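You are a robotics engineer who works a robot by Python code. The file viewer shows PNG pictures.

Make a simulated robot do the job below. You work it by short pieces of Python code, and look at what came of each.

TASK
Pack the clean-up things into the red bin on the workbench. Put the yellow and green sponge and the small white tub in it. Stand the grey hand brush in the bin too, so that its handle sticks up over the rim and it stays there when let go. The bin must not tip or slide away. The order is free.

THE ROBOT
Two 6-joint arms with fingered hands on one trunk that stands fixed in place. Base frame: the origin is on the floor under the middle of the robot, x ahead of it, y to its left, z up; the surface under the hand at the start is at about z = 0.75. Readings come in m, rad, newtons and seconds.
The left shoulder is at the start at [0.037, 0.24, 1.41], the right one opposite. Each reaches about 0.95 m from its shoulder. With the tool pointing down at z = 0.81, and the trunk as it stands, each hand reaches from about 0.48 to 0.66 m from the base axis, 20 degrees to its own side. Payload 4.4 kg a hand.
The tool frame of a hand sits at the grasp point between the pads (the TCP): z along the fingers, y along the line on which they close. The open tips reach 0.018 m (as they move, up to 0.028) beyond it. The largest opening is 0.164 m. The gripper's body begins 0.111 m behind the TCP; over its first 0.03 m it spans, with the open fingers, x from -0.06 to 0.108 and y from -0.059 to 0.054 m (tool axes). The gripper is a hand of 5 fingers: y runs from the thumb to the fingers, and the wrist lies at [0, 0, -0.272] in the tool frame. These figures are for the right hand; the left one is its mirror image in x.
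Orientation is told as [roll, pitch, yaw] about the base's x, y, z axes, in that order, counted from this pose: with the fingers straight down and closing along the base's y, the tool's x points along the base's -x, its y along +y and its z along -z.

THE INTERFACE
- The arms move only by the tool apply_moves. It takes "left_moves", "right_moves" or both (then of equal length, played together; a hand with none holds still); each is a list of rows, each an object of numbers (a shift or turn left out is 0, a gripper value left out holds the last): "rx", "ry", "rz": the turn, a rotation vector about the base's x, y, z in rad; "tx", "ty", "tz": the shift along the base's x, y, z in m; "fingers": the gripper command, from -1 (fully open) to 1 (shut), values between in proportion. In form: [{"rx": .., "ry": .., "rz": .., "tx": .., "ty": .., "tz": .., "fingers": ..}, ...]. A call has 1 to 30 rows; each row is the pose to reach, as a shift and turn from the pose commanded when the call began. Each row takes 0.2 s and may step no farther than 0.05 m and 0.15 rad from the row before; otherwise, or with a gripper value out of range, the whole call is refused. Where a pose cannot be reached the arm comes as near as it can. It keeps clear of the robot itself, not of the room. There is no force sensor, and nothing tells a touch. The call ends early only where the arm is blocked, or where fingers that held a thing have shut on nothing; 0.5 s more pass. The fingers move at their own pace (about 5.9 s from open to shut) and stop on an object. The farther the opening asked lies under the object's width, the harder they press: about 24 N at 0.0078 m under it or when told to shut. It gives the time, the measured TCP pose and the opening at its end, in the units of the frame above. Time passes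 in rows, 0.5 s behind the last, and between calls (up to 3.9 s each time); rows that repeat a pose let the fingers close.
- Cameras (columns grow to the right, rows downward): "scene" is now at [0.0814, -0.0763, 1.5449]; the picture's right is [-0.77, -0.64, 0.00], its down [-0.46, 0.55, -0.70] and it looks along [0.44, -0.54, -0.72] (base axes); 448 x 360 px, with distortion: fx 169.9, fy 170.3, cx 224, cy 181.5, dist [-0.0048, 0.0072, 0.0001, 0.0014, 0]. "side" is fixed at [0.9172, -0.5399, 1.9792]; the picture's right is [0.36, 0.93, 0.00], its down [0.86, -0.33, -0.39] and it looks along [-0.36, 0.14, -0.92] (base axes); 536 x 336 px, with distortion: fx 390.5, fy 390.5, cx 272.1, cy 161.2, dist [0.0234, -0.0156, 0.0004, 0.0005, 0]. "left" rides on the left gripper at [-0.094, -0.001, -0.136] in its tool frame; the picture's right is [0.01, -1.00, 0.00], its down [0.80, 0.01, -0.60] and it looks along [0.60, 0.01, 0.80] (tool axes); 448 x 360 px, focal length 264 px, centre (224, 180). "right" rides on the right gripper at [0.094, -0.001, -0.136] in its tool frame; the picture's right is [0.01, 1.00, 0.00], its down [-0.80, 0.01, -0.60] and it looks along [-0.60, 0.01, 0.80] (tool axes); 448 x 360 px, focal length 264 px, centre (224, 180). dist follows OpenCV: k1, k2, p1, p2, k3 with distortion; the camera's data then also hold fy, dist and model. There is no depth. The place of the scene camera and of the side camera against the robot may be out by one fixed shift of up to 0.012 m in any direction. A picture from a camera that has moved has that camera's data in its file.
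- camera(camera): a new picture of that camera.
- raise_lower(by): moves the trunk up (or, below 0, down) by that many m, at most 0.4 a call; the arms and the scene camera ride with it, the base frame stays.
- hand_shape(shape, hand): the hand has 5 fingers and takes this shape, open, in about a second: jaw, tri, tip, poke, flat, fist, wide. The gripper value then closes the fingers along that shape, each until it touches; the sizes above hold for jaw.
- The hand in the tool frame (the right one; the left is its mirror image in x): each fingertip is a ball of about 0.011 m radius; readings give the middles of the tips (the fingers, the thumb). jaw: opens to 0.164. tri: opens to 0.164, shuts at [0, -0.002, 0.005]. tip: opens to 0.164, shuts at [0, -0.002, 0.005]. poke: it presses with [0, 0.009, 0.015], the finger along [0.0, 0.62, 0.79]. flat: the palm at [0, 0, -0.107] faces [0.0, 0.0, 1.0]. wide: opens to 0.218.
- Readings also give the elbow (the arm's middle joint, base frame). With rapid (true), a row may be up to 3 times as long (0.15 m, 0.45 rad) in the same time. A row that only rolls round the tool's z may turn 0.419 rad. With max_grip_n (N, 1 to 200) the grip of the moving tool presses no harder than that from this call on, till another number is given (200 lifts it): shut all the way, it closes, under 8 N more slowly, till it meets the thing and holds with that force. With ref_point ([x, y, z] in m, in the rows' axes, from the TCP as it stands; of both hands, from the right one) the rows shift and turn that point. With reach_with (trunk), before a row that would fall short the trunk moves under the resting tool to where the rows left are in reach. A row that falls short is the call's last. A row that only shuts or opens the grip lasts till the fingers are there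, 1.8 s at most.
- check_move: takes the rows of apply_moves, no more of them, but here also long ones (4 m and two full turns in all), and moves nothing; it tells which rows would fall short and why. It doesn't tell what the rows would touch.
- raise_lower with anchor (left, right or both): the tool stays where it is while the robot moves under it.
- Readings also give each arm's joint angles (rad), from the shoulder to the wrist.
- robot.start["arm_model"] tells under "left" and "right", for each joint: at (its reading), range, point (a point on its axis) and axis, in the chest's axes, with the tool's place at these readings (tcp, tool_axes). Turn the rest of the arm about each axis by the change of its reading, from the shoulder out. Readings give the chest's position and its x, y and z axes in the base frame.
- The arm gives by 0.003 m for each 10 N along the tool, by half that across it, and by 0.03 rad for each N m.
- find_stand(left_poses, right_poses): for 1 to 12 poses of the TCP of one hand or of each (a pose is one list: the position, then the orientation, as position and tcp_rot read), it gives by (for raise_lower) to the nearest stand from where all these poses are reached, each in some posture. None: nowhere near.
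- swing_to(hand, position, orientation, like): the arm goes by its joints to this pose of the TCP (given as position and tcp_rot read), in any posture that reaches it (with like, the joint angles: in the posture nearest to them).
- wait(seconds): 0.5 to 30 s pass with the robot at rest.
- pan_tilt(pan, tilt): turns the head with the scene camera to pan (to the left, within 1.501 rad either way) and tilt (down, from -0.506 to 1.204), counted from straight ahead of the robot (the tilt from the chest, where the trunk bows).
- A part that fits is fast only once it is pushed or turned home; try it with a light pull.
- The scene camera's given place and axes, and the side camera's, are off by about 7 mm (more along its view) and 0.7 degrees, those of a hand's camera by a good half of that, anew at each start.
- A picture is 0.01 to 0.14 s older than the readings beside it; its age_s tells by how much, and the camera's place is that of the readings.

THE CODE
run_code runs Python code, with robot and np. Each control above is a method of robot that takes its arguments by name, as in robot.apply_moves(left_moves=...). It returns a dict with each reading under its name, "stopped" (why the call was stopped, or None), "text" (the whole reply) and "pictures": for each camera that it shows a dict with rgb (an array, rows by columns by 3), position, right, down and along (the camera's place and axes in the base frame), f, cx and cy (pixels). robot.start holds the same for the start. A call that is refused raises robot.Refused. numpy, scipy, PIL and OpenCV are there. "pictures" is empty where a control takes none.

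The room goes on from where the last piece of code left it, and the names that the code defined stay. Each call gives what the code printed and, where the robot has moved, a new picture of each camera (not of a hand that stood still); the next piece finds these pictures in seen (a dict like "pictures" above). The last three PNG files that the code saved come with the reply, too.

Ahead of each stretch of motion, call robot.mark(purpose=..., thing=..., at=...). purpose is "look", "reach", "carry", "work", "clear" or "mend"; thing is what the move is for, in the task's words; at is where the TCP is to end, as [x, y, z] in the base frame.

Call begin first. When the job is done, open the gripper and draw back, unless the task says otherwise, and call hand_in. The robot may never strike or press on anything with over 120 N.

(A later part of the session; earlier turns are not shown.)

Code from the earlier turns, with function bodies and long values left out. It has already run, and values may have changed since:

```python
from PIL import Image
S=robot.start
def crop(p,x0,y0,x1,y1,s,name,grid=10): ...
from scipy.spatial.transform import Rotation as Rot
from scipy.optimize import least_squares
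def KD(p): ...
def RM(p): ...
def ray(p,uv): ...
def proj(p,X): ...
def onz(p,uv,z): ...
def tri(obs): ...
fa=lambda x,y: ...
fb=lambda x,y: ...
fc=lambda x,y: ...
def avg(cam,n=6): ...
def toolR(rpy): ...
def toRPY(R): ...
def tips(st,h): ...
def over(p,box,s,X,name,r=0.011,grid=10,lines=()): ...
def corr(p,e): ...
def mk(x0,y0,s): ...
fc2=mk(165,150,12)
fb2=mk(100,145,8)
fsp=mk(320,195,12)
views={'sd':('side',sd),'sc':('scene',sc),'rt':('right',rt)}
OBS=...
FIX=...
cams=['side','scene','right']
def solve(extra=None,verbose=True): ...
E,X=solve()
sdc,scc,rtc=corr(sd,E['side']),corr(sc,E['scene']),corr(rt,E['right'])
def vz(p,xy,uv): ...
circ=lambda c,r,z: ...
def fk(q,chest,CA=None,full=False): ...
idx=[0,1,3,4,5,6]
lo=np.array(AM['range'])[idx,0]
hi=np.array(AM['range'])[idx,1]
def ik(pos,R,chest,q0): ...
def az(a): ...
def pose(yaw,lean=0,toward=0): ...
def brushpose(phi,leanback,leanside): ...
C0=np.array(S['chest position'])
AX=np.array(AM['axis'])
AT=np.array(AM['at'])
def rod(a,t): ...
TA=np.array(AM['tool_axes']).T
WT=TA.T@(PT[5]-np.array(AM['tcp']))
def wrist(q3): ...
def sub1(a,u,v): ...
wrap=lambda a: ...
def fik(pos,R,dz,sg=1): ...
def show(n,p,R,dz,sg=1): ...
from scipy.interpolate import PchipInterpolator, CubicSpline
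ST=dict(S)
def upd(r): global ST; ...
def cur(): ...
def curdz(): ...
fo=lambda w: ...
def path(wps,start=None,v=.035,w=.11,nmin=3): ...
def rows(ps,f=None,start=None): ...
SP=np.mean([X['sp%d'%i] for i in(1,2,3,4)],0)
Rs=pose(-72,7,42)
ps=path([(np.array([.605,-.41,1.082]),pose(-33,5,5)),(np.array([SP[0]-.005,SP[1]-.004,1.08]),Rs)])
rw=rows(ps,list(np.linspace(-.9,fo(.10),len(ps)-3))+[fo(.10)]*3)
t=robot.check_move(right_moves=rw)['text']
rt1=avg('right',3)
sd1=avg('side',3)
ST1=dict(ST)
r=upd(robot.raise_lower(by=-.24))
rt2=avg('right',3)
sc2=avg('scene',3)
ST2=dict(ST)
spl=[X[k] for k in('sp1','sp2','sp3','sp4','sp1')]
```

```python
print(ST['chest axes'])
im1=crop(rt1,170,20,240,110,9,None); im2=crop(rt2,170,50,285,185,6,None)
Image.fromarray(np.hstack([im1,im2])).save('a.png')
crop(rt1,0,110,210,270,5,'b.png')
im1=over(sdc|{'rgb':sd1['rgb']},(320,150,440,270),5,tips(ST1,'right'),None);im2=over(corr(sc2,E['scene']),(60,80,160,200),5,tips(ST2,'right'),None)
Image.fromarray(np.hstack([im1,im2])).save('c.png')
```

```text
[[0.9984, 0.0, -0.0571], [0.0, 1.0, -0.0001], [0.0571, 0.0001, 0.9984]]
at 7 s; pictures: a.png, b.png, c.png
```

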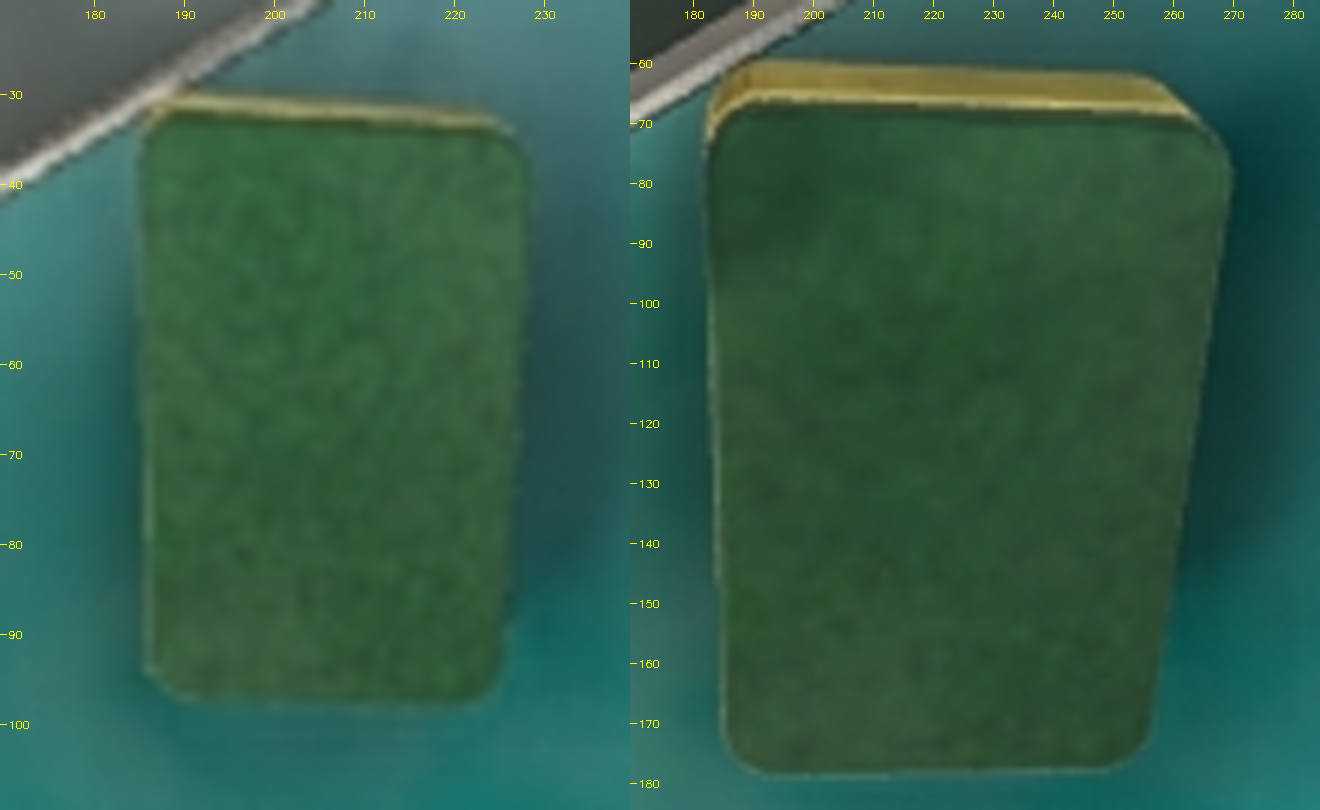

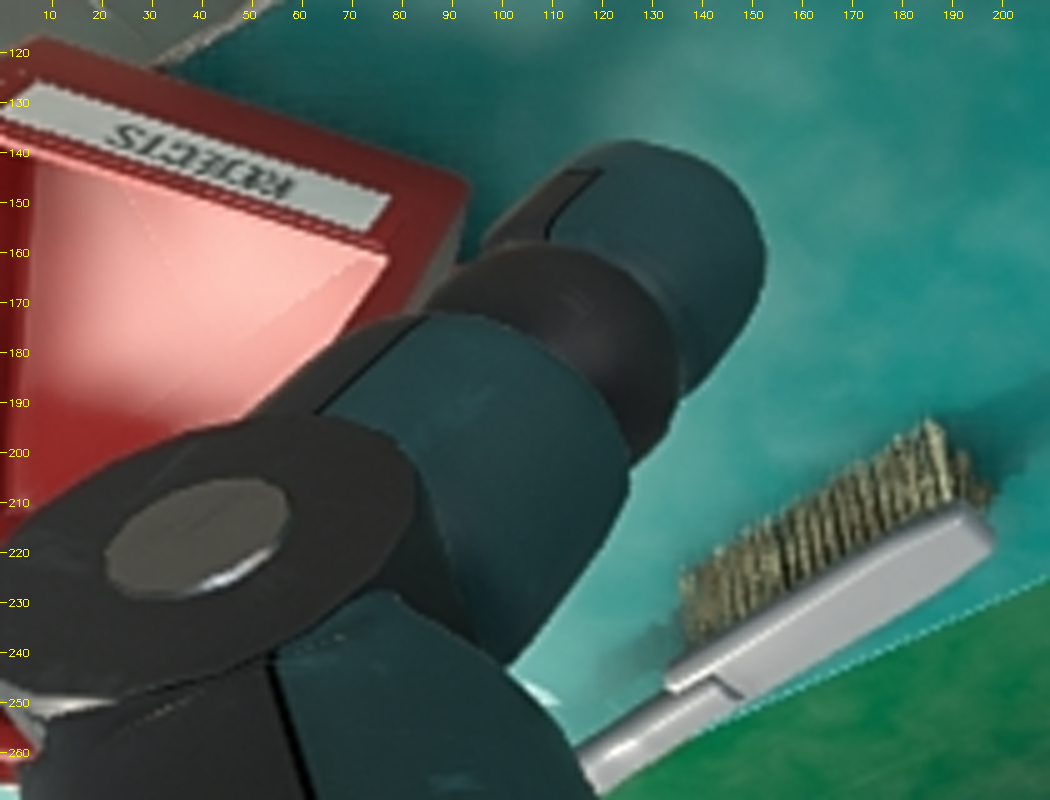

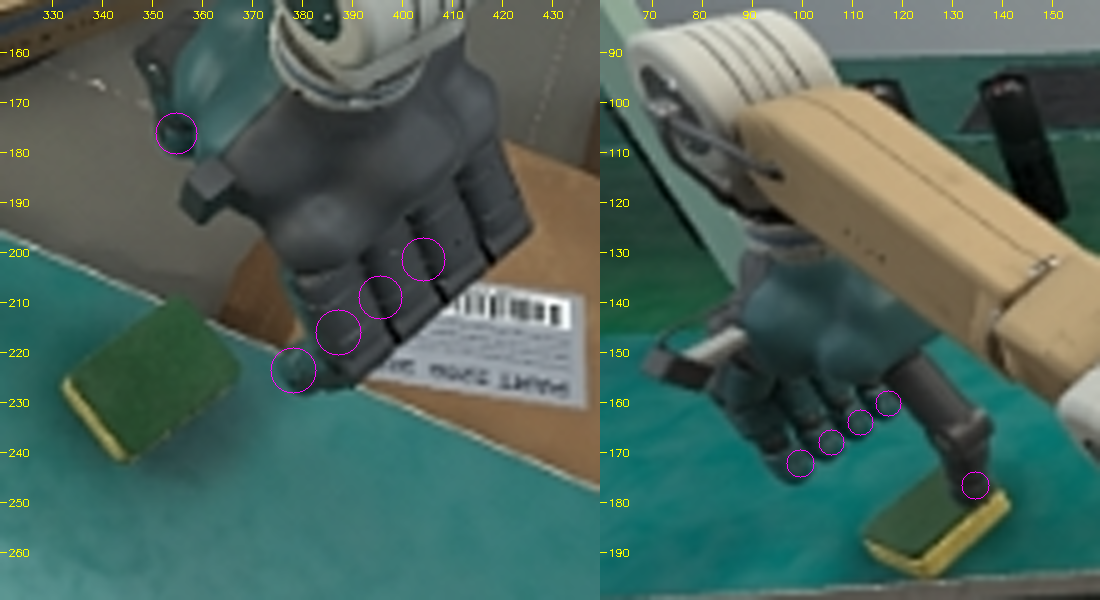

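```python
views.update({'rt1':('right',rt1),'rt2':('right',rt2),'sc2':('scene',sc2)})
f1=mk(170,20,9);f2=lambda x,y:mk(170,50,6)(x-630,y);f3=mk(0,110,5)
OBS['sp4'].update(rt1=f1(137,108),rt2=f2(702,108));OBS['sp3'].update(rt1=f1(533,132),rt2=f2(1240,126))
OBS['sp2'].update(rt1=f1(501,707),rt2=f2(1148,766));OBS['sp1'].update(rt1=f1(149,700),rt2=f2(724,776))
OBS['sp1']['sd']=fsp(152,362);OBS['sp2']['sd']=fsp(312,570);OBS['sp3']['sd']=fsp(596,352);OBS['sp4']['sd']=fsp(437,148)
OBS['sp1']['rt']=fb(934,704);OBS['sp2']['rt']=fb(937,792)
OBS['bta']['rt1']=f3(965,507);OBS['btb']['rt1']=f3(997,545);OBS['bneck']['rt1']=f3(730,690)
OBS['bfn']={'rt1':f3(40,35),'sc':fc2(525,892),'rt':fb(770,152)}
OBS['bff']={'rt1':f3(472,182),'sd':fa(720,472)}
OBS['lff']={'rt1':f3(388,255),'rt':fb(724,505)}
OBS['bri']={'rt1':f3(932,418),'rt':fb2(1018,395),'sc':fc2(172,415)}
OBS['bri2']={'rt1':f3(682,572),'rt':fb2(625,160)}
for k in('spot','spot2','fbf','fff'): OBS['x'+k]=OBS.pop(k)
del OBS['xfff'],OBS['xspot']
def solve(verbose=True):
    names=[k for k in OBS if len(OBS[k])>1]; vs=list(views)
    X0=np.array([tri([(views[v][1],uv) for v,uv in OBS[k].items()])[0] for k in names]); nv=len(vs)
    def unpack(x):
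        E=dict(zip(cams,x[:18].reshape(3,6))); D=dict(zip(vs,x[18:18+6*nv].reshape(-1,6))); X=dict(zip(names,x[18+6*nv:].reshape(-1,3)))
        return E,D,X,{v:corr(p,E[c]+D[v]) for v,(c,p) in views.items()}
    def res(x):
        E,D,X,V=unpack(x); r=[]
        for c,(st,sr) in zip(cams,[(.008,.009),(.008,.009),(.003,.005)]): r+=list(E[c][:3]/st)+list(E[c][3:]/sr)
        for v in vs: r+=list(D[v][:3]/.0005)+list(D[v][3:]/.0015)
        for k in names:
            for v,uv in OBS[k].items(): r+=list((proj(V[v],X[k])[0]-uv)/.5)
        for v,P,uv in FIX: r+=list((proj(V[v],P)[0]-uv)/1.2)
        for g in(('rbn','rbf','rff','rfn'),('sp1','sp2','sp3','sp4')):
            zs=np.array([X[k][2] for k in g]); r+=list((zs-zs.mean())/.001)
        return np.array(r)
    s=least_squares(res,np.r_[np.zeros(18+6*nv),X0.ravel()],loss='soft_l1',x_scale=.01,max_nfev=40)
    E,D,X,V=unpack(s.x)
    if verbose:
        print(s.cost)
        for c in cams: print(c,E[c])
        for k in names: print(k,X[k],[np.round(proj(V[v],X[k])[0]-uv,1).tolist() for v,uv in OBS[k].items()])
    return E,X,V
E,X,V=solve()
SP=np.mean([X['sp%d'%i] for i in(1,2,3,4)],0);print('SP',SP)
for a,b in [('sp1','sp2'),('sp2','sp3'),('sp4','sp3'),('sp1','sp4')]:
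    d=X[b]-X[a]; print(a,b,np.linalg.norm(d),np.degrees(np.arctan2(d[1],d[0])))
def intool(p,st,uv,x):
    o,d=ray(p,uv);R=toolR(st['right_tcp_rot']);o=R.T@(o-st['right_position']);d=R.T@d;return o+d*(x-o[0])/d[0]
for n,uv,x in[('thumb knuckle',(39,217),.014),('thumb tip',(130,158),0),('thumb dip',(110,180),0),('thumb base',(75,320),0),('idx tip',(342,95),.043),('idx dip',(372,115),.043),('idx pip',(440,140),.043),('idx base',(420,280),.043)]: print(n,intool(V['rt2'],ST2,uv,x))
print('open knuckle',intool(V['rt'],S,(59,210),.014))
fs=mk(320,150,5)
print('pip outer',intool(V['sd'],ST1,fs(355,385),.054),intool(V['sd'],ST1,fs(533,230),-.054))
```

```text
24.83690058474422
side [-0.     -0.0038 -0.0089  0.0035  0.0005  0.0091]
scene [ 0.0039 -0.0006  0.0135  0.0047 -0.0028 -0.0012]
right [-0.0001  0.0016 -0.0024  0.0084  0.001  -0.0001]
rbn [ 0.399  -0.6125  0.8726] [[-0.2, 0.1], [0.1, 0.0], [0.1, 0.5]]
rbf [ 0.5451 -0.6329  0.8725] [[-0.1, 0.1], [0.1, -0.1], [-0.1, -0.1]]
rff [ 0.5761 -0.4018  0.8723] [[0.3, -0.5], [-0.4, 0.1], [-0.3, 0.3]]
rfn [ 0.4306 -0.3819  0.872 ] [[-0.1, -0.1], [0.1, 0.0], [0.1, -0.5]]
bend [ 0.6171 -0.7083  0.8179] [[-0.1, -0.0], [0.0, 0.0], [-0.2, 0.1]]
bta [ 0.7814 -0.4756  0.8065] [[0.7, 0.2], [-0.0, -0.2], [-0.0, 0.9], [-0.1, 0.6]]
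btb [ 0.7993 -0.4904  0.8089] [[-0.0, 0.1], [0.4, -0.4], [-0.1, -0.1], [0.1, 0.4]]
bneck [ 0.7063 -0.5899  0.816 ] [[0.1, -0.4], [-0.4, 0.2], [0.2, -0.2]]
sp1 [ 0.7145 -0.2589  0.7797] [[-0.0, -0.1], [1.2, -0.4], [-0.1, 1.7], [-0.3, -0.0], [0.1, -0.2]]
sp2 [ 0.7781 -0.2416  0.7794] [[0.2, -0.2], [-0.3, 0.1], [-0.1, 0.1], [0.1, -0.0], [-0.1, 0.1]]
sp3 [ 0.7529 -0.1498  0.7797] [[-0.2, 0.1], [-1.2, -0.1], [0.1, -0.3], [-0.1, 0.1]]
sp4 [ 0.6898 -0.1667  0.7802] [[-0.4, 0.6], [0.4, -0.0], [-0.5, -0.1], [0.2, -0.1]]
tub [ 0.4028 -0.9204  0.7986] [[0.1, 0.0], [0.1, -0.1]]
bfn [ 0.4329 -0.387   0.7476] [[0.1, 0.2], [0.3, 0.1], [0.2, -0.1]]
bff [ 0.5729 -0.4057  0.7506] [[-0.2, -0.0], [0.1, 0.3]]
lff [ 0.5654 -0.4008  0.8174] [[0.2, 0.3], [0.3, -0.3]]
bri [ 0.7672 -0.4767  0.746 ] [[-0.1, -0.3], [-0.1, 0.5], [1.0, 0.1]]
bri2 [ 0.6753 -0.5893  0.7513] [[0.0, 0.0], [0.0, -0.0]]
xspot2 [ 0.3946 -0.5517  0.7499] [[-0.0, -0.1], [-0.3, -0.0]]
xfbf [ 0.5384 -0.6265  0.7572] [[-0.0, -0.1], [-0.2, -0.1]]
SP [ 0.7338 -0.2042  0.7797]
sp1 sp2 0.06589646263637976 15.19076931677126
sp2 sp3 0.0952072042503186 105.37571231489714
sp4 sp3 0.06530676462844077 14.964015471121808
sp1 sp4 0.09546646902012487 105.02012552397248
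thumb knuckle [ 0.014  -0.0771 -0.0587]
thumb tip [ 0.     -0.0613  0.0093]
thumb dip [ 0.     -0.0661 -0.0146]
thumb base [ 0.     -0.0508 -0.0941]
idx tip [0.043  0.0663 0.0096]
idx dip [ 0.043   0.071  -0.0176]
idx pip [ 0.043   0.0879 -0.042 ]
idx base [ 0.043   0.0425 -0.1049]
open knuckle [ 0.014  -0.0705 -0.0549]
pip outer [0.054  0.0609 0.2437] [-0.054   0.1153 -0.3085]
at 7 s; pictures: none, as the robot has not moved
```

```python
def chest(dz): return C0+[-.057*dz,.002,dz], Rot.from_rotvec([0,.008-.204*dz,0]).as_matrix()
def fik(pos,R,dz,sg=1,q0=(.4,1.,1.3)):
    C,CA=chest(dz);w=CA.T@(np.array(pos)+R@WT-C);Rc=CA.T@R
    q3=np.array(q0,float)
    for it in range(60):
        ww,R3,J,el=wrist(q3);e=w-ww
        if np.linalg.norm(e)<1e-5:break
        d=J.T@np.linalg.solve(J@J.T+2e-4*np.eye(3),e); q3=np.clip(q3+d*min(1,.25/np.abs(d).max()),lo[:3],hi[:3])
    M=R3.T@Rc@TA.T; t=M@AX[6]
    q6=sg*np.arccos(np.clip(t@AX[4],-1,1)); R6=rod(AX[5],q6-AT[5])
    d5=sub1(AX[4],R6@AX[6],t);R7=(rod(AX[4],d5)@R6).T@M;d7=sub1(AX[6],AX[5],R7@AX[5])
    q=np.array([q3[0],q3[1],0,q3[2],wrap(AT[4]+d5),q6,wrap(AT[6]+d7)])
    return q,np.linalg.norm(e),min(np.min(q[idx]-lo),np.min(hi-q[idx])),CA@el+C
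def ok(rw):
    t=robot.check_move(right_moves=rw)['text'].split('\n')[0];print(len(rw),t);return t.startswith('every row')
Rg=pose(-73,4.5,52); pg=np.array([SP[0]+.001,SP[1],.7725])
show('now',*cur(),curdz());show('g',pg,Rg,curdz())
ps=path([(pg,Rg)],v=.025)
rw=rows(ps,fo(.085))+rows([ps[-1]],fo(.056))
assert ok(rw)
r=upd(robot.apply_moves(right_moves=rw,max_grip_n=15))
```

```text
now [ 1.15  0.27  0.8  -2.77  1.77  2.98] err 0.000 mar 0.02 el [ 0.38 -0.26  1.04]
   g [ 1.26  0.24  0.38 -2.81  1.51  2.92] err 0.000 mar 0.06 el [ 0.4  -0.24  1.08]
6 every row is in reach
stopped None t 10.2 pos [0.7361, -0.2037, 0.7727] rot [0.059, 0.048, -1.269] w 0.0514 
 q [1.208, 0.234, 0.0, 0.501, -2.808, 1.581, 2.939] chest [0.0236, 0.0006, 1.1613] 
 tips [[0.0432, 0.0364, 0.0055], [0.0136, 0.0359, 0.0057], [-0.0143, 0.0361, 0.0057], [-0.0434, 0.0357, 0.0063], [-0.0002, -0.0376, 0.002]]
at 10 s; pictures: scene, right, side
```

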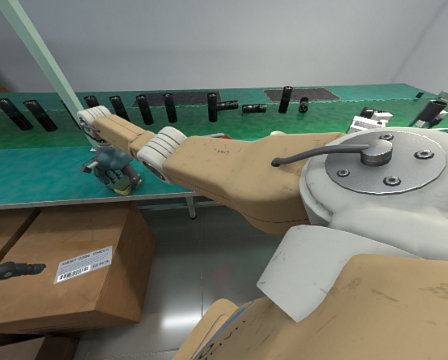

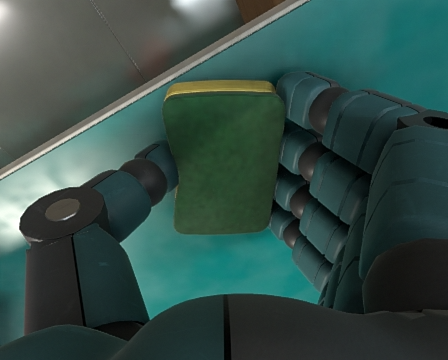

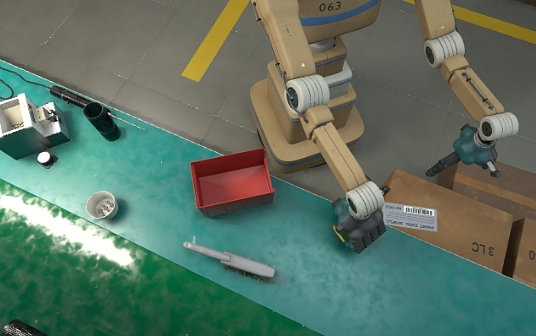

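```python
rt3=avg('right',3);ST3=dict(ST);r3=corr(rt3,E['right'])
for n,uv,x in[('thumb knuckle',(62,208),.014),('idx tip',(300,92),.043),('idx dip',(330,110),.043),('idx pip',(440,121),.055),('sp tl',(163,96),.047),('sp tr',(287,94),.047),('sp bl',(175,81),.047),('sp br',(273,79),.047)]: print(n,intool(r3,ST3,uv,x))
print([onz(r3,uv,.78) for uv in[(162,96),(288,94),(175,234),(270,232)]])
BA=82.2; U=az(BA); Wd=az(BA-90); Z=np.array([0,0,1.])
BO=np.r_[X['rbn'][:2],0]+.003*U+.002*Wd
B=lambda u,w,z:BO+u*U+w*Wd+z*Z
toB=lambda p:np.array([(p-BO)@U,(p-BO)@Wd,p[2]])
for k in('rbn','rbf','rff','rfn','xfbf','lff','bfn','bff'):print(k,toB(X[k]))
print('floor',[toB(onz(V['rt'],uv,.754)) for uv in(fb(247,390),fb(695,452),fb(756,210),fb(246,128))],toB(onz(V['sd'],fa(202,298),.754)))
print('ledge',[toB(onz(V['rt'],uv,.86)) for uv in(fb(178,120),fb(198,500))])
Rp=pose(BA-90,21,BA)
wps=[(pg+[-.01,-.005,.06],pose(-70,5,50)),(np.array([.65,-.36,.915]),pose(-40,10,55)),(B(.145,.0715,.93),Rp)]
ps=path(wps)
for p,R in ps: show(p.round(3),p,R,curdz())
show('in',B(.158,.0715,.788),Rp,curdz())
ok(rows(ps))
```

```text
thumb knuckle [ 0.014  -0.0702 -0.0539]
idx tip [0.043  0.0435 0.0132]
idx dip [ 0.043   0.0524 -0.0128]
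idx pip [ 0.055   0.076  -0.0512]
sp tl [ 0.047  -0.0307 -0.0069]
sp tr [ 0.047   0.0325 -0.002 ]
sp bl [ 0.047  -0.0284  0.0177]
sp br [0.047  0.0291 0.0238]
[array([ 0.6921, -0.1685,  0.78  ]), array([ 0.7532, -0.1491,  0.78  ]), array([ 0.7183, -0.2626,  0.78  ]), array([ 0.7841, -0.2437,  0.78  ])]
rbn [-0.003  -0.002   0.8726]
rbf [-0.0034  0.1455  0.8725]
rff [0.2297 0.1449 0.8723]
rfn [ 0.2297 -0.002   0.872 ]
xfbf [0.002  0.138  0.7572]
lff [0.2293 0.1341 0.8174]
bfn [0.225  0.001  0.7476]
bff [0.2254 0.1422 0.7506]
floor [array([0.0013, 0.1395, 0.754 ]), array([0.2242, 0.1391, 0.754 ]), array([0.2236, 0.0235, 0.754 ]), array([0.0028, 0.0238, 0.754 ])] [0.0013 0.0027 0.754 ]
ledge [array([0.0041, 0.0033, 0.86  ]), array([0.0044, 0.1434, 0.86  ])]
   [ 0.735 -0.204  0.782] [ 1.26  0.24  0.39 -2.8   1.54  2.92] err 0.000 mar 0.06 el [ 0.4  -0.24  1.08]
   [ 0.731 -0.205  0.805] [ 1.22  0.25  0.56 -2.8   1.65  2.93] err 0.000 mar 0.06 el [ 0.39 -0.25  1.06]
   [ 0.722 -0.211  0.839] [ 1.17  0.28  0.75 -2.78  1.78  2.92] err 0.000 mar 0.08 el [ 0.39 -0.26  1.05]
   [ 0.71  -0.233  0.864] [ 1.12  0.33  0.9  -2.73  1.88  2.84] err 0.000 mar 0.13 el [ 0.38 -0.28  1.04]
   [ 0.698 -0.262  0.881] [ 1.08  0.39  1.01 -2.67  1.94  2.75] err 0.000 mar 0.07 el [ 0.37 -0.31  1.03]
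   [ 0.686 -0.292  0.895] [ 1.04  0.46  1.08 -2.59  1.98  2.65] err 0.000 mar 0.03 el [ 0.36 -0.34  1.03]
   [ 0.672 -0.323  0.905] [ 1.01  0.54  1.14 -2.51  2.    2.54] err 0.000 mar 0.00 el [ 0.35 -0.36  1.03]
   [ 0.655 -0.353  0.914] [ 0.96  0.62  1.2  -2.41  2.02  2.44] err 0.000 mar -0.01 el [ 0.34 -0.39  1.03]
   [ 0.633 -0.38   0.919] [ 0.9   0.71  1.27 -2.29  2.03  2.34] err 0.000 mar -0.02 el [ 0.32 -0.42  1.03]
   [ 0.607 -0.404  0.923] [ 0.83  0.81  1.33 -2.15  2.02  2.26] err 0.000 mar -0.01 el [ 0.29 -0.46  1.03]
   [ 0.579 -0.425  0.926] [ 0.76  0.91  1.38 -2.    2.    2.17] err 0.000 mar 0.01 el [ 0.26 -0.49  1.03]
   [ 0.55  -0.445  0.928] [ 0.67  1.01  1.42 -1.85  1.96  2.08] err 0.000 mar 0.05 el [ 0.23 -0.52  1.04]
   [ 0.519 -0.462  0.93 ] [ 0.58  1.12  1.44 -1.7   1.91  1.98] err 0.000 mar 0.09 el [ 0.2  -0.54  1.06]
   [ 0.499 -0.472  0.93 ] [ 0.52  1.18  1.46 -1.6   1.88  1.91] err 0.000 mar 0.13 el [ 0.18 -0.55  1.07]
   [ 0.492 -0.476  0.93 ] [ 0.5   1.21  1.46 -1.57  1.87  1.88] err 0.000 mar 0.14 el [ 0.17 -0.56  1.07]
   in [ 0.36  0.99  1.42 -1.8   1.73  1.75] err 0.000 mar 0.28 el [ 0.16 -0.53  0.99]
15 right hand would fall short: row 8, 9 (row 8: joint 5 at its end (1 is at the shoulder); short by 0.013 m and 0.035 rad; another posture of the arm reaches the last pose; with reach_with the robot looks for a place from which the rows are in reach)
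at 10 s; pictures: scene, side
```

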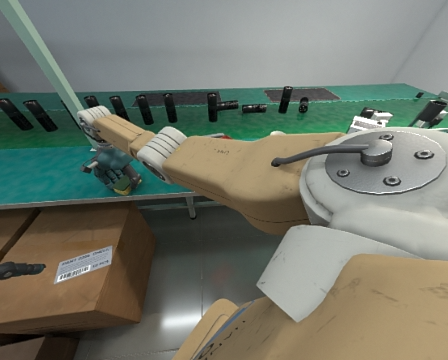

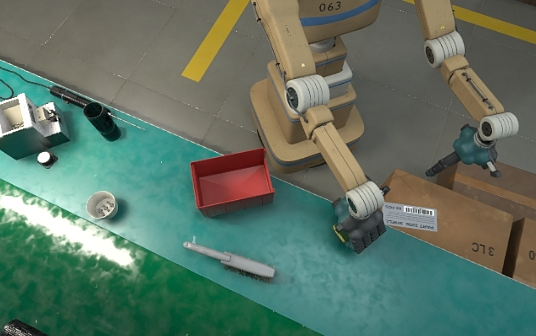

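```python
wps=[(pg+[-.006,-.008,.06],pose(-70,5,65)),(np.array([.655,-.365,.92]),pose(-40,13,85)),(B(.145,.071,.93),Rp)]
ps=path(wps); rw=rows(ps); assert ok(rw)
robot.mark(purpose='carry',thing='yellow and green sponge',at=B(.158,.071,.787).round(3).tolist())
r=upd(robot.apply_moves(right_moves=rw))
def binlines(): return [[B(0,0,.872),B(0,.143,.872),B(.225,.143,.872),B(.225,0,.872),B(0,0,.872)],[B(.001,.002,.754),B(.001,.14,.754),B(.224,.14,.754),B(.224,.002,.754),B(.001,.002,.754)],[B(.225,0,.817),B(.225,.143,.817)]]
def look(extra=(),box=(150,90,330,250),n=3):
    a,b,c=avg('right',n),avg('side',n),avg('scene',n)
    over(corr(a,E['right']),(0,0,448,360),2.5,[],'a.png',grid=20,lines=binlines()+list(extra))
    over(corr(b,E['side']),box,5,tips(ST,'right'),'b.png',lines=binlines()[:1]+list(extra))
    return a,b,c
rt4,sd4,sc4=look();ST4=dict(ST);print(toB(cur()[0]))
```

```text
16 right hand would fall short: row 9, 10, 11, 12, 13, 14 (row 9: joint 5 at its end (1 is at the shoulder); short by 0.029 m and 0.087 rad; another posture of the arm reaches the last pose; with reach_with the robot looks for a place from which the rows are in reach)
Traceback (most recent call last):
  File "code16", line 3, in <module>
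    ps=path(wps); rw=rows(ps); assert ok(rw)
                                      ~~^^^^
AssertionError
at 10 s; pictures: scene, side
```

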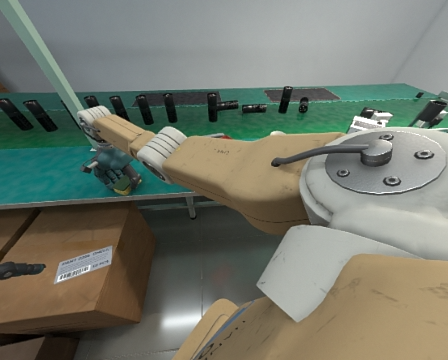

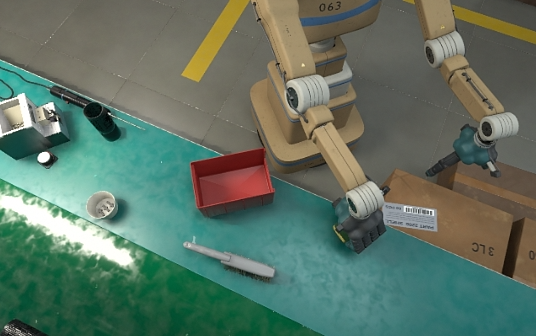

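```python
def binlines(): return [[B(0,0,.872),B(0,.143,.872),B(.225,.143,.872),B(.225,0,.872),B(0,0,.872)],[B(.001,.002,.754),B(.001,.14,.754),B(.224,.14,.754),B(.224,.002,.754),B(.001,.002,.754)],[B(.225,0,.817),B(.225,.143,.817)]]
def look(extra=(),box=(150,90,330,250),n=3):
    a,b,c=avg('right',n),avg('side',n),avg('scene',n)
    over(corr(a,E['right']),(0,0,448,360),2.5,[],'a.png',grid=20,lines=binlines()+list(extra))
    over(corr(b,E['side']),box,5,tips(ST,'right'),'b.png',lines=binlines()[:1]+list(extra))
    return a,b,c
wps=[(pg+[-.006,-.008,.06],pose(-70,6,45)),(np.array([.665,-.36,.918]),pose(-40,13,42)),(B(.145,.071,.93),Rp)]
ps=path(wps); print([round(fik(p,R,curdz())[2],2) for p,R in ps]); rw=rows(ps); assert ok(rw)
robot.mark(purpose='carry',thing='yellow and green sponge',at=B(.158,.071,.787).round(3).tolist())
r=upd(robot.apply_moves(right_moves=rw))
rt4,sd4,sc4=look();ST4=dict(ST);print(toB(cur()[0]))
```

```text
[np.float64(0.06), np.float64(0.07), np.float64(0.08), np.float64(0.14), np.float64(0.12), np.float64(0.08), np.float64(0.06), np.float64(0.05), np.float64(0.05), np.float64(0.05), np.float64(0.06), np.float64(0.07), np.float64(0.09), np.float64(0.12), np.float64(0.14), np.float64(0.14)]
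16 every row is in reach
stopped None t 13.8 pos [0.4895, -0.4761, 0.9279] rot [0.372, -0.005, -0.14] w 0.0533 
 q [0.461, 1.246, 0.0, 1.51, -1.524, 1.827, 1.904] chest [0.0215, -0.0023, 1.1624] 
 tips [[0.0432, 0.0364, 0.0055], [0.0136, 0.0359, 0.0057], [-0.0143, 0.0361, 0.0057], [-0.0434, 0.0357, 0.0063], [-0.0001, -0.0435, 0.0036]]
[0.1444 0.0691 0.9279]
at 14 s; pictures: scene, right, side, a.png, b.png
```

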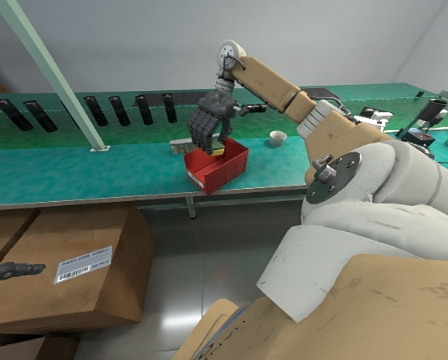

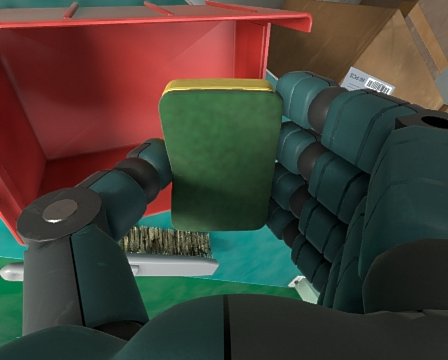

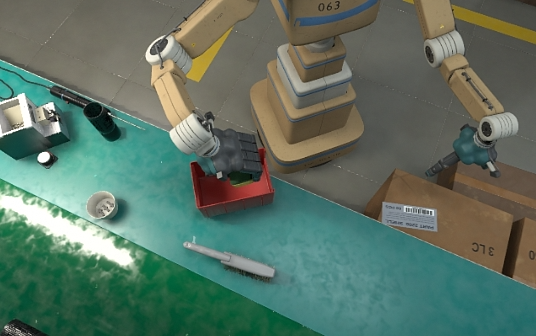

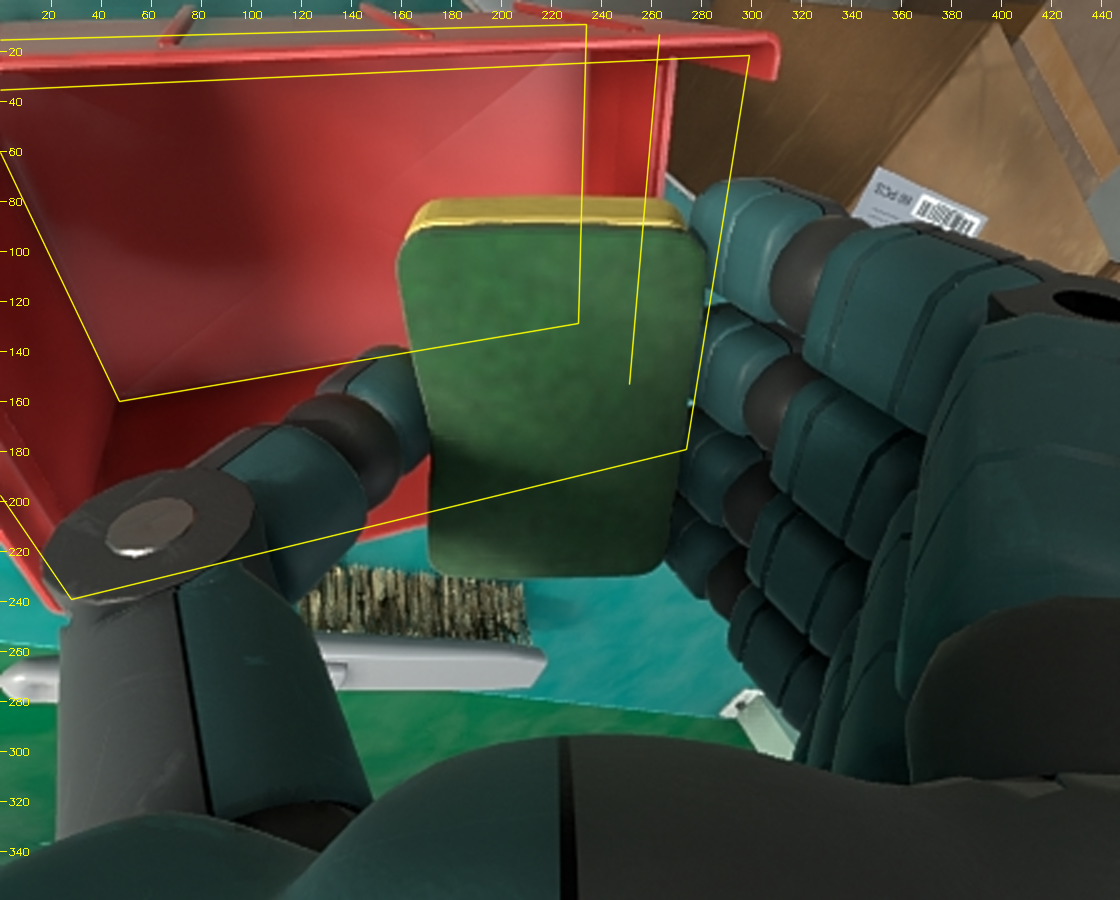

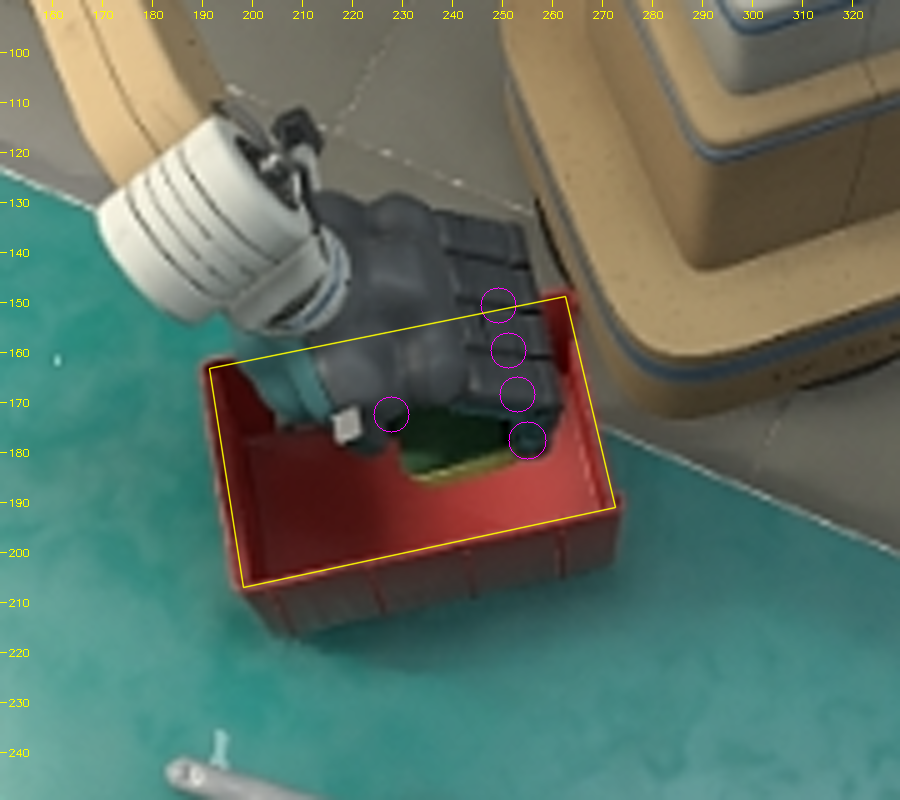

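```python
ps=path([(B(.156,.070,.789),Rp)],v=.025); rw=rows(ps); assert ok(rw)
r=upd(robot.apply_moves(right_moves=rw)); print(toB(cur()[0]))
if r['stopped'] is None:
    robot.mark(purpose='clear',thing='yellow and green sponge',at=B(.145,.070,.92).round(3).tolist())
    r=upd(robot.apply_moves(right_moves=[{'fingers':fo(.075)}]))
rt5,sd5,sc5=look();ST5=dict(ST);print(toB(cur()[0]))
```

```text
8 every row is in reach
stopped None t 15.8 pos [0.4921, -0.4649, 0.7892] rot [0.368, 0.004, -0.133] w 0.0532 
 q [0.342, 1.014, 0.0, 1.457, -1.775, 1.723, 1.775] chest [0.0215, -0.0019, 1.1625] 
 tips [[0.0432, 0.0364, 0.0055], [0.0136, 0.0359, 0.0057], [-0.0143, 0.0361, 0.0057], [-0.0434, 0.0357, 0.0063], [-0.0004, -0.043, 0.004]]
[0.1558 0.0702 0.7892]
stopped None t 17.0 pos [0.493, -0.464, 0.7924] rot [0.363, 0.003, -0.134] w 0.0741 
 q [0.344, 1.016, 0.0, 1.459, -1.775, 1.724, 1.777] chest [0.0215, -0.0023, 1.1624] 
 tips [[0.0428, 0.0493, 0.0069], [0.014, 0.0492, 0.0071], [-0.014, 0.0489, 0.0068], [-0.0436, 0.049, 0.0066], [-0.0004, -0.0504, 0.0033]]
[0.1568 0.071  0.7924]
at 17 s; pictures: scene, right, side, a.png, b.png
```

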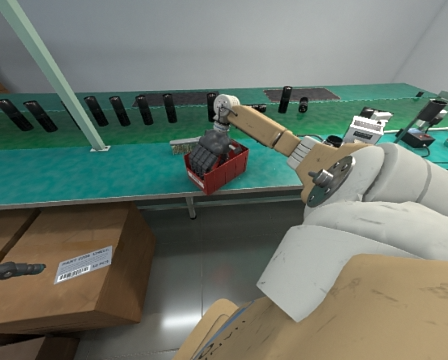

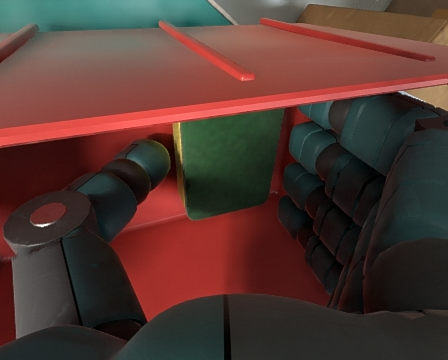

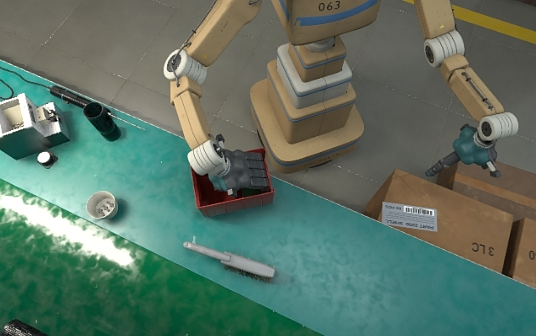

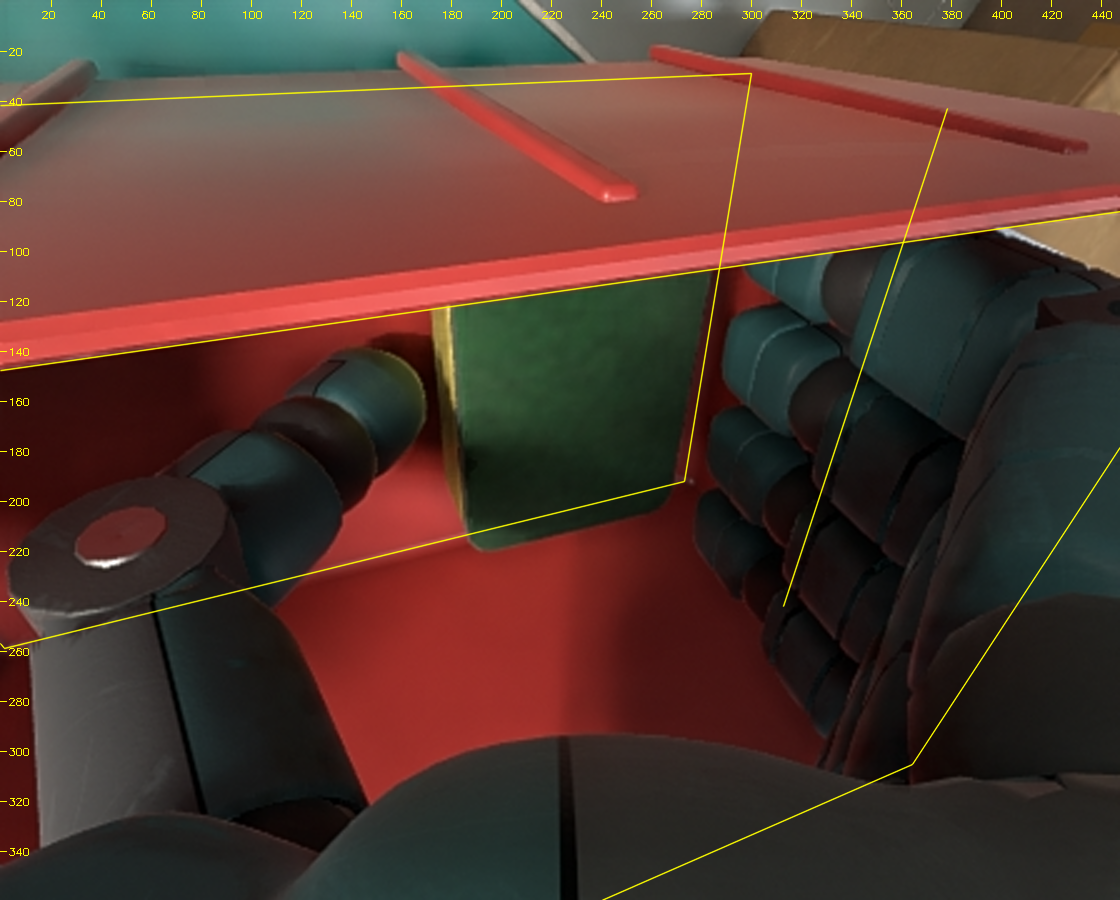

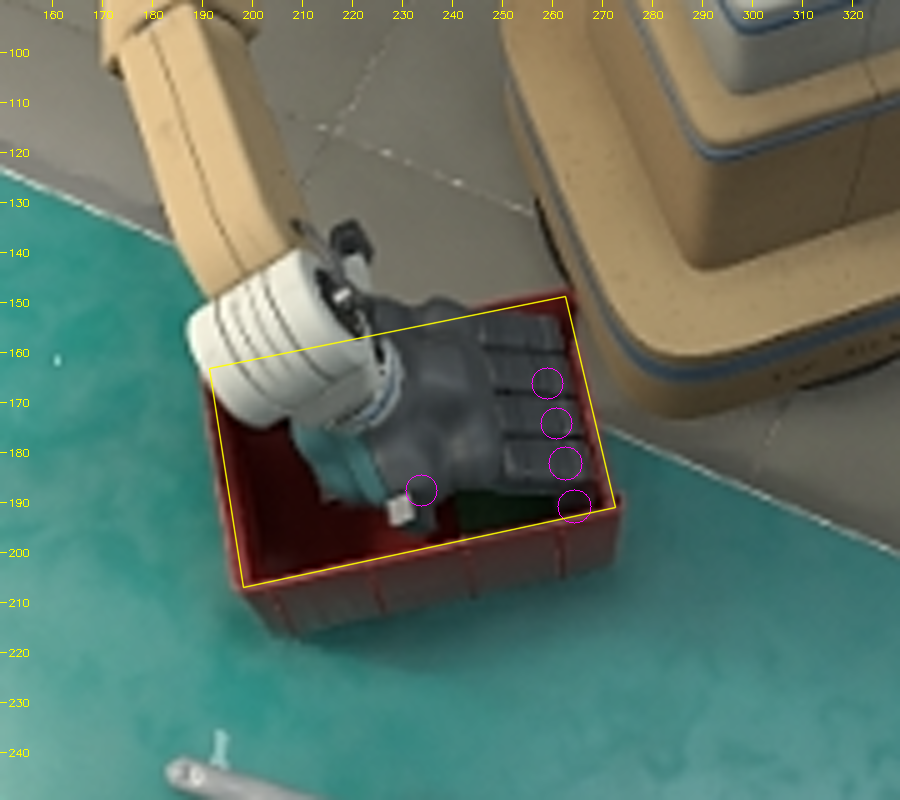

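```python
TB=np.array([.402,-.920,.0])
for dz in(-.24,-.30):
    for l in(19,20,21,22): show(f'tub {dz} {l}',TB+[0,0,.792],pose(-61,l,-56),dz)
for dz in(-.24,-.2,-.15):
    for z in(.94,.81): show(f'bin {dz} {z}',B(.1,.082,z),pose(-8,14,-40),dz)
Rt=pose(-61,21,-56); pre=TB+[0,0,.792]-.095*Rt[:,2]
wps=[(B(.147,.070,.89),Rp),(B(.10,.068,.945),pose(-14,16,55)),(B(-.10,.055,.94),pose(-40,14,-25)),(pre,Rt)]
ps=path(wps)
for p,R in ps: show(toB(p).round(3),p,R,curdz())
ok(rows(ps))
ok(rows(ps+path([(TB+[0,0,.792],Rt)],start=ps[-1])))
```

```text
tub -0.24 19 [ 0.61  1.23  0.3  -2.25  1.08  1.54] err 0.011 mar 0.26 el [ 0.22 -0.54  1.12]
   tub -0.24 20 [ 0.7   1.23  0.17 -2.2   1.1   1.6 ] err 0.004 mar 0.13 el [ 0.2  -0.55  1.1 ]
   tub -0.24 21 [ 0.63  1.23  0.25 -2.17  1.1   1.63] err 0.000 mar 0.21 el [ 0.19 -0.55  1.1 ]
   tub -0.24 22 [ 0.52  1.24  0.4  -2.11  1.11  1.72] err 0.000 mar 0.36 el [ 0.17 -0.56  1.08]
   tub -0.3 19 [ 0.67  1.31  0.31 -2.18  1.25  1.66] err 0.000 mar 0.28 el [ 0.19 -0.56  1.06]
   tub -0.3 20 [ 0.57  1.32  0.43 -2.11  1.25  1.73] err 0.000 mar 0.40 el [ 0.17 -0.57  1.05]
   tub -0.3 21 [ 0.5   1.33  0.51 -2.07  1.24  1.77] err 0.000 mar 0.48 el [ 0.16 -0.57  1.05]
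   tub -0.3 22 [ 0.43  1.35  0.57 -2.03  1.22  1.81] err 0.000 mar 0.54 el [ 0.15 -0.58  1.05]
   bin -0.24 0.94 [ 0.44  1.23  1.8  -2.01  1.88  2.01] err 0.000 mar 0.13 el [ 0.16 -0.56  1.07]
   bin -0.24 0.81 [ 0.28  1.01  1.77 -2.28  1.74  1.92] err 0.000 mar 0.27 el [ 0.13 -0.53  0.99]
   bin -0.2 0.94 [ 0.38  1.16  1.8  -2.1   1.84  1.98] err 0.000 mar 0.17 el [ 0.15 -0.56  1.09]
   bin -0.2 0.81 [ 0.25  0.92  1.72 -2.37  1.69  1.87] err 0.000 mar 0.31 el [ 0.13 -0.52  1.  ]
   bin -0.15 0.94 [ 0.32  1.06  1.77 -2.22  1.8   1.94] err 0.000 mar 0.21 el [ 0.14 -0.54  1.1 ]
   bin -0.15 0.81 [ 0.22  0.82  1.64 -2.48  1.62  1.8 ] err 0.000 mar 0.38 el [ 0.12 -0.49  1.02]
   [0.157 0.071 0.802] [ 0.37  1.01  1.43 -1.78  1.74  1.77] err 0.000 mar 0.27 el [ 0.16 -0.53  1.  ]
   [0.156 0.071 0.824] [ 0.38  1.05  1.45 -1.74  1.76  1.79] err 0.000 mar 0.25 el [ 0.16 -0.54  1.01]
   [0.153 0.071 0.858] [ 0.41  1.1   1.46 -1.68  1.79  1.83] err 0.000 mar 0.22 el [ 0.16 -0.55  1.03]
   [0.147 0.07  0.891] [ 0.44  1.16  1.47 -1.62  1.82  1.85] err 0.000 mar 0.19 el [ 0.16 -0.55  1.05]
   [0.131 0.069 0.922] [ 0.42  1.26  1.51 -1.56  1.78  1.89] err 0.000 mar 0.23 el [ 0.15 -0.57  1.08]
   [0.107 0.068 0.943] [ 0.36  1.38  1.56 -1.52  1.69  1.94] err 0.000 mar 0.32 el [ 0.13 -0.58  1.11]
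   [0.074 0.067 0.945] [ 0.3   1.46  1.56 -1.51  1.61  1.98] err 0.000 mar 0.40 el [ 0.11 -0.59  1.14]
   [0.04  0.065 0.944] [ 0.23  1.53  1.54 -1.51  1.54  2.  ] err 0.000 mar 0.47 el [ 0.1  -0.59  1.16]
   [0.006 0.063 0.944] [ 0.17  1.59  1.51 -1.5   1.47  2.02] err 0.000 mar 0.53 el [ 0.09 -0.59  1.17]
   [-0.028  0.061  0.943] [ 0.11  1.63  1.46 -1.5   1.42  2.04] err 0.000 mar 0.59 el [ 0.08 -0.59  1.19]
   [-0.062  0.059  0.942] [ 0.07  1.66  1.41 -1.51  1.37  2.05] err 0.000 mar 0.63 el [ 0.07 -0.59  1.2 ]
   [-0.096  0.055  0.94 ] [ 0.03  1.67  1.36 -1.52  1.34  2.07] err 0.000 mar 0.67 el [ 0.07 -0.59  1.2 ]
   [-0.13   0.051  0.937] [ 0.02  1.67  1.3  -1.54  1.31  2.07] err 0.000 mar 0.69 el [ 0.07 -0.59  1.2 ]
   [-0.163  0.046  0.929] [ 0.01  1.65  1.23 -1.59  1.29  2.08] err 0.000 mar 0.71 el [ 0.07 -0.59  1.19]
   [-0.195  0.04   0.919] [ 0.03  1.61  1.16 -1.64  1.28  2.08] err 0.000 mar 0.73 el [ 0.07 -0.59  1.18]
   [-0.226  0.033  0.907] [ 0.05  1.57  1.07 -1.7   1.27  2.07] err 0.000 mar 0.74 el [ 0.07 -0.59  1.16]
   [-0.257  0.026  0.893] [ 0.1   1.52  0.98 -1.77  1.25  2.04] err 0.000 mar 0.75 el [ 0.08 -0.59  1.15]
   [-0.275  0.022  0.884] [ 0.13  1.49  0.91 -1.81  1.24  2.02] err 0.000 mar 0.77 el [ 0.08 -0.59  1.14]
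   [-0.282  0.02   0.881] [ 0.15  1.48  0.88 -1.82  1.24  2.01] err 0.000 mar 0.77 el [ 0.09 -0.59  1.13]
19 every row is in reach
24 every row is in reach
at 17 s; pictures: scene, side
```

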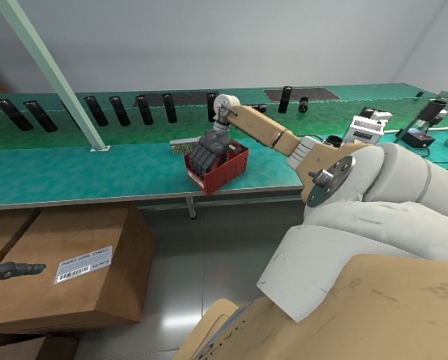

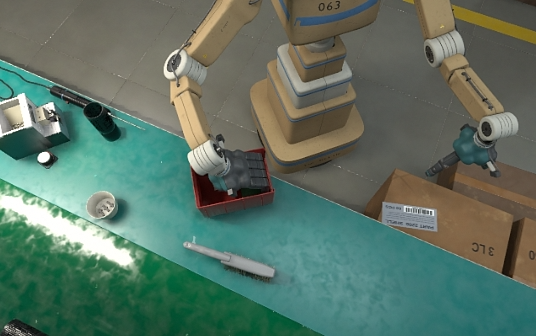

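```python
robot.mark(purpose='reach',thing='small white tub',at=[.402,-.920,.792])
r=upd(robot.apply_moves(right_moves=rows(ps,[None]*6+[fo(.122)]*(len(ps)-6))))
L=[circ(TB,.0446,.7986),circ(TB,.036,.749)]
rt6,sd6,sc6=look(L,box=(60,110,290,260));ST6=dict(ST)
```

```text
stopped None t 21.1 pos [0.3823, -0.8922, 0.8761] rot [0.043, -0.362, -1.07] w 0.1236 
 q [0.068, 1.518, 0.0, 0.925, -1.744, 1.204, 2.033] chest [0.0199, -0.0043, 1.1614] 
 tips [[0.0431, 0.0722, 0.007], [0.0146, 0.072, 0.0079], [-0.0136, 0.0717, 0.0077], [-0.0428, 0.0723, 0.0067], [0.0005, -0.0747, 0.004]]
at 21 s; pictures: scene, right, side, a.png, b.png
```

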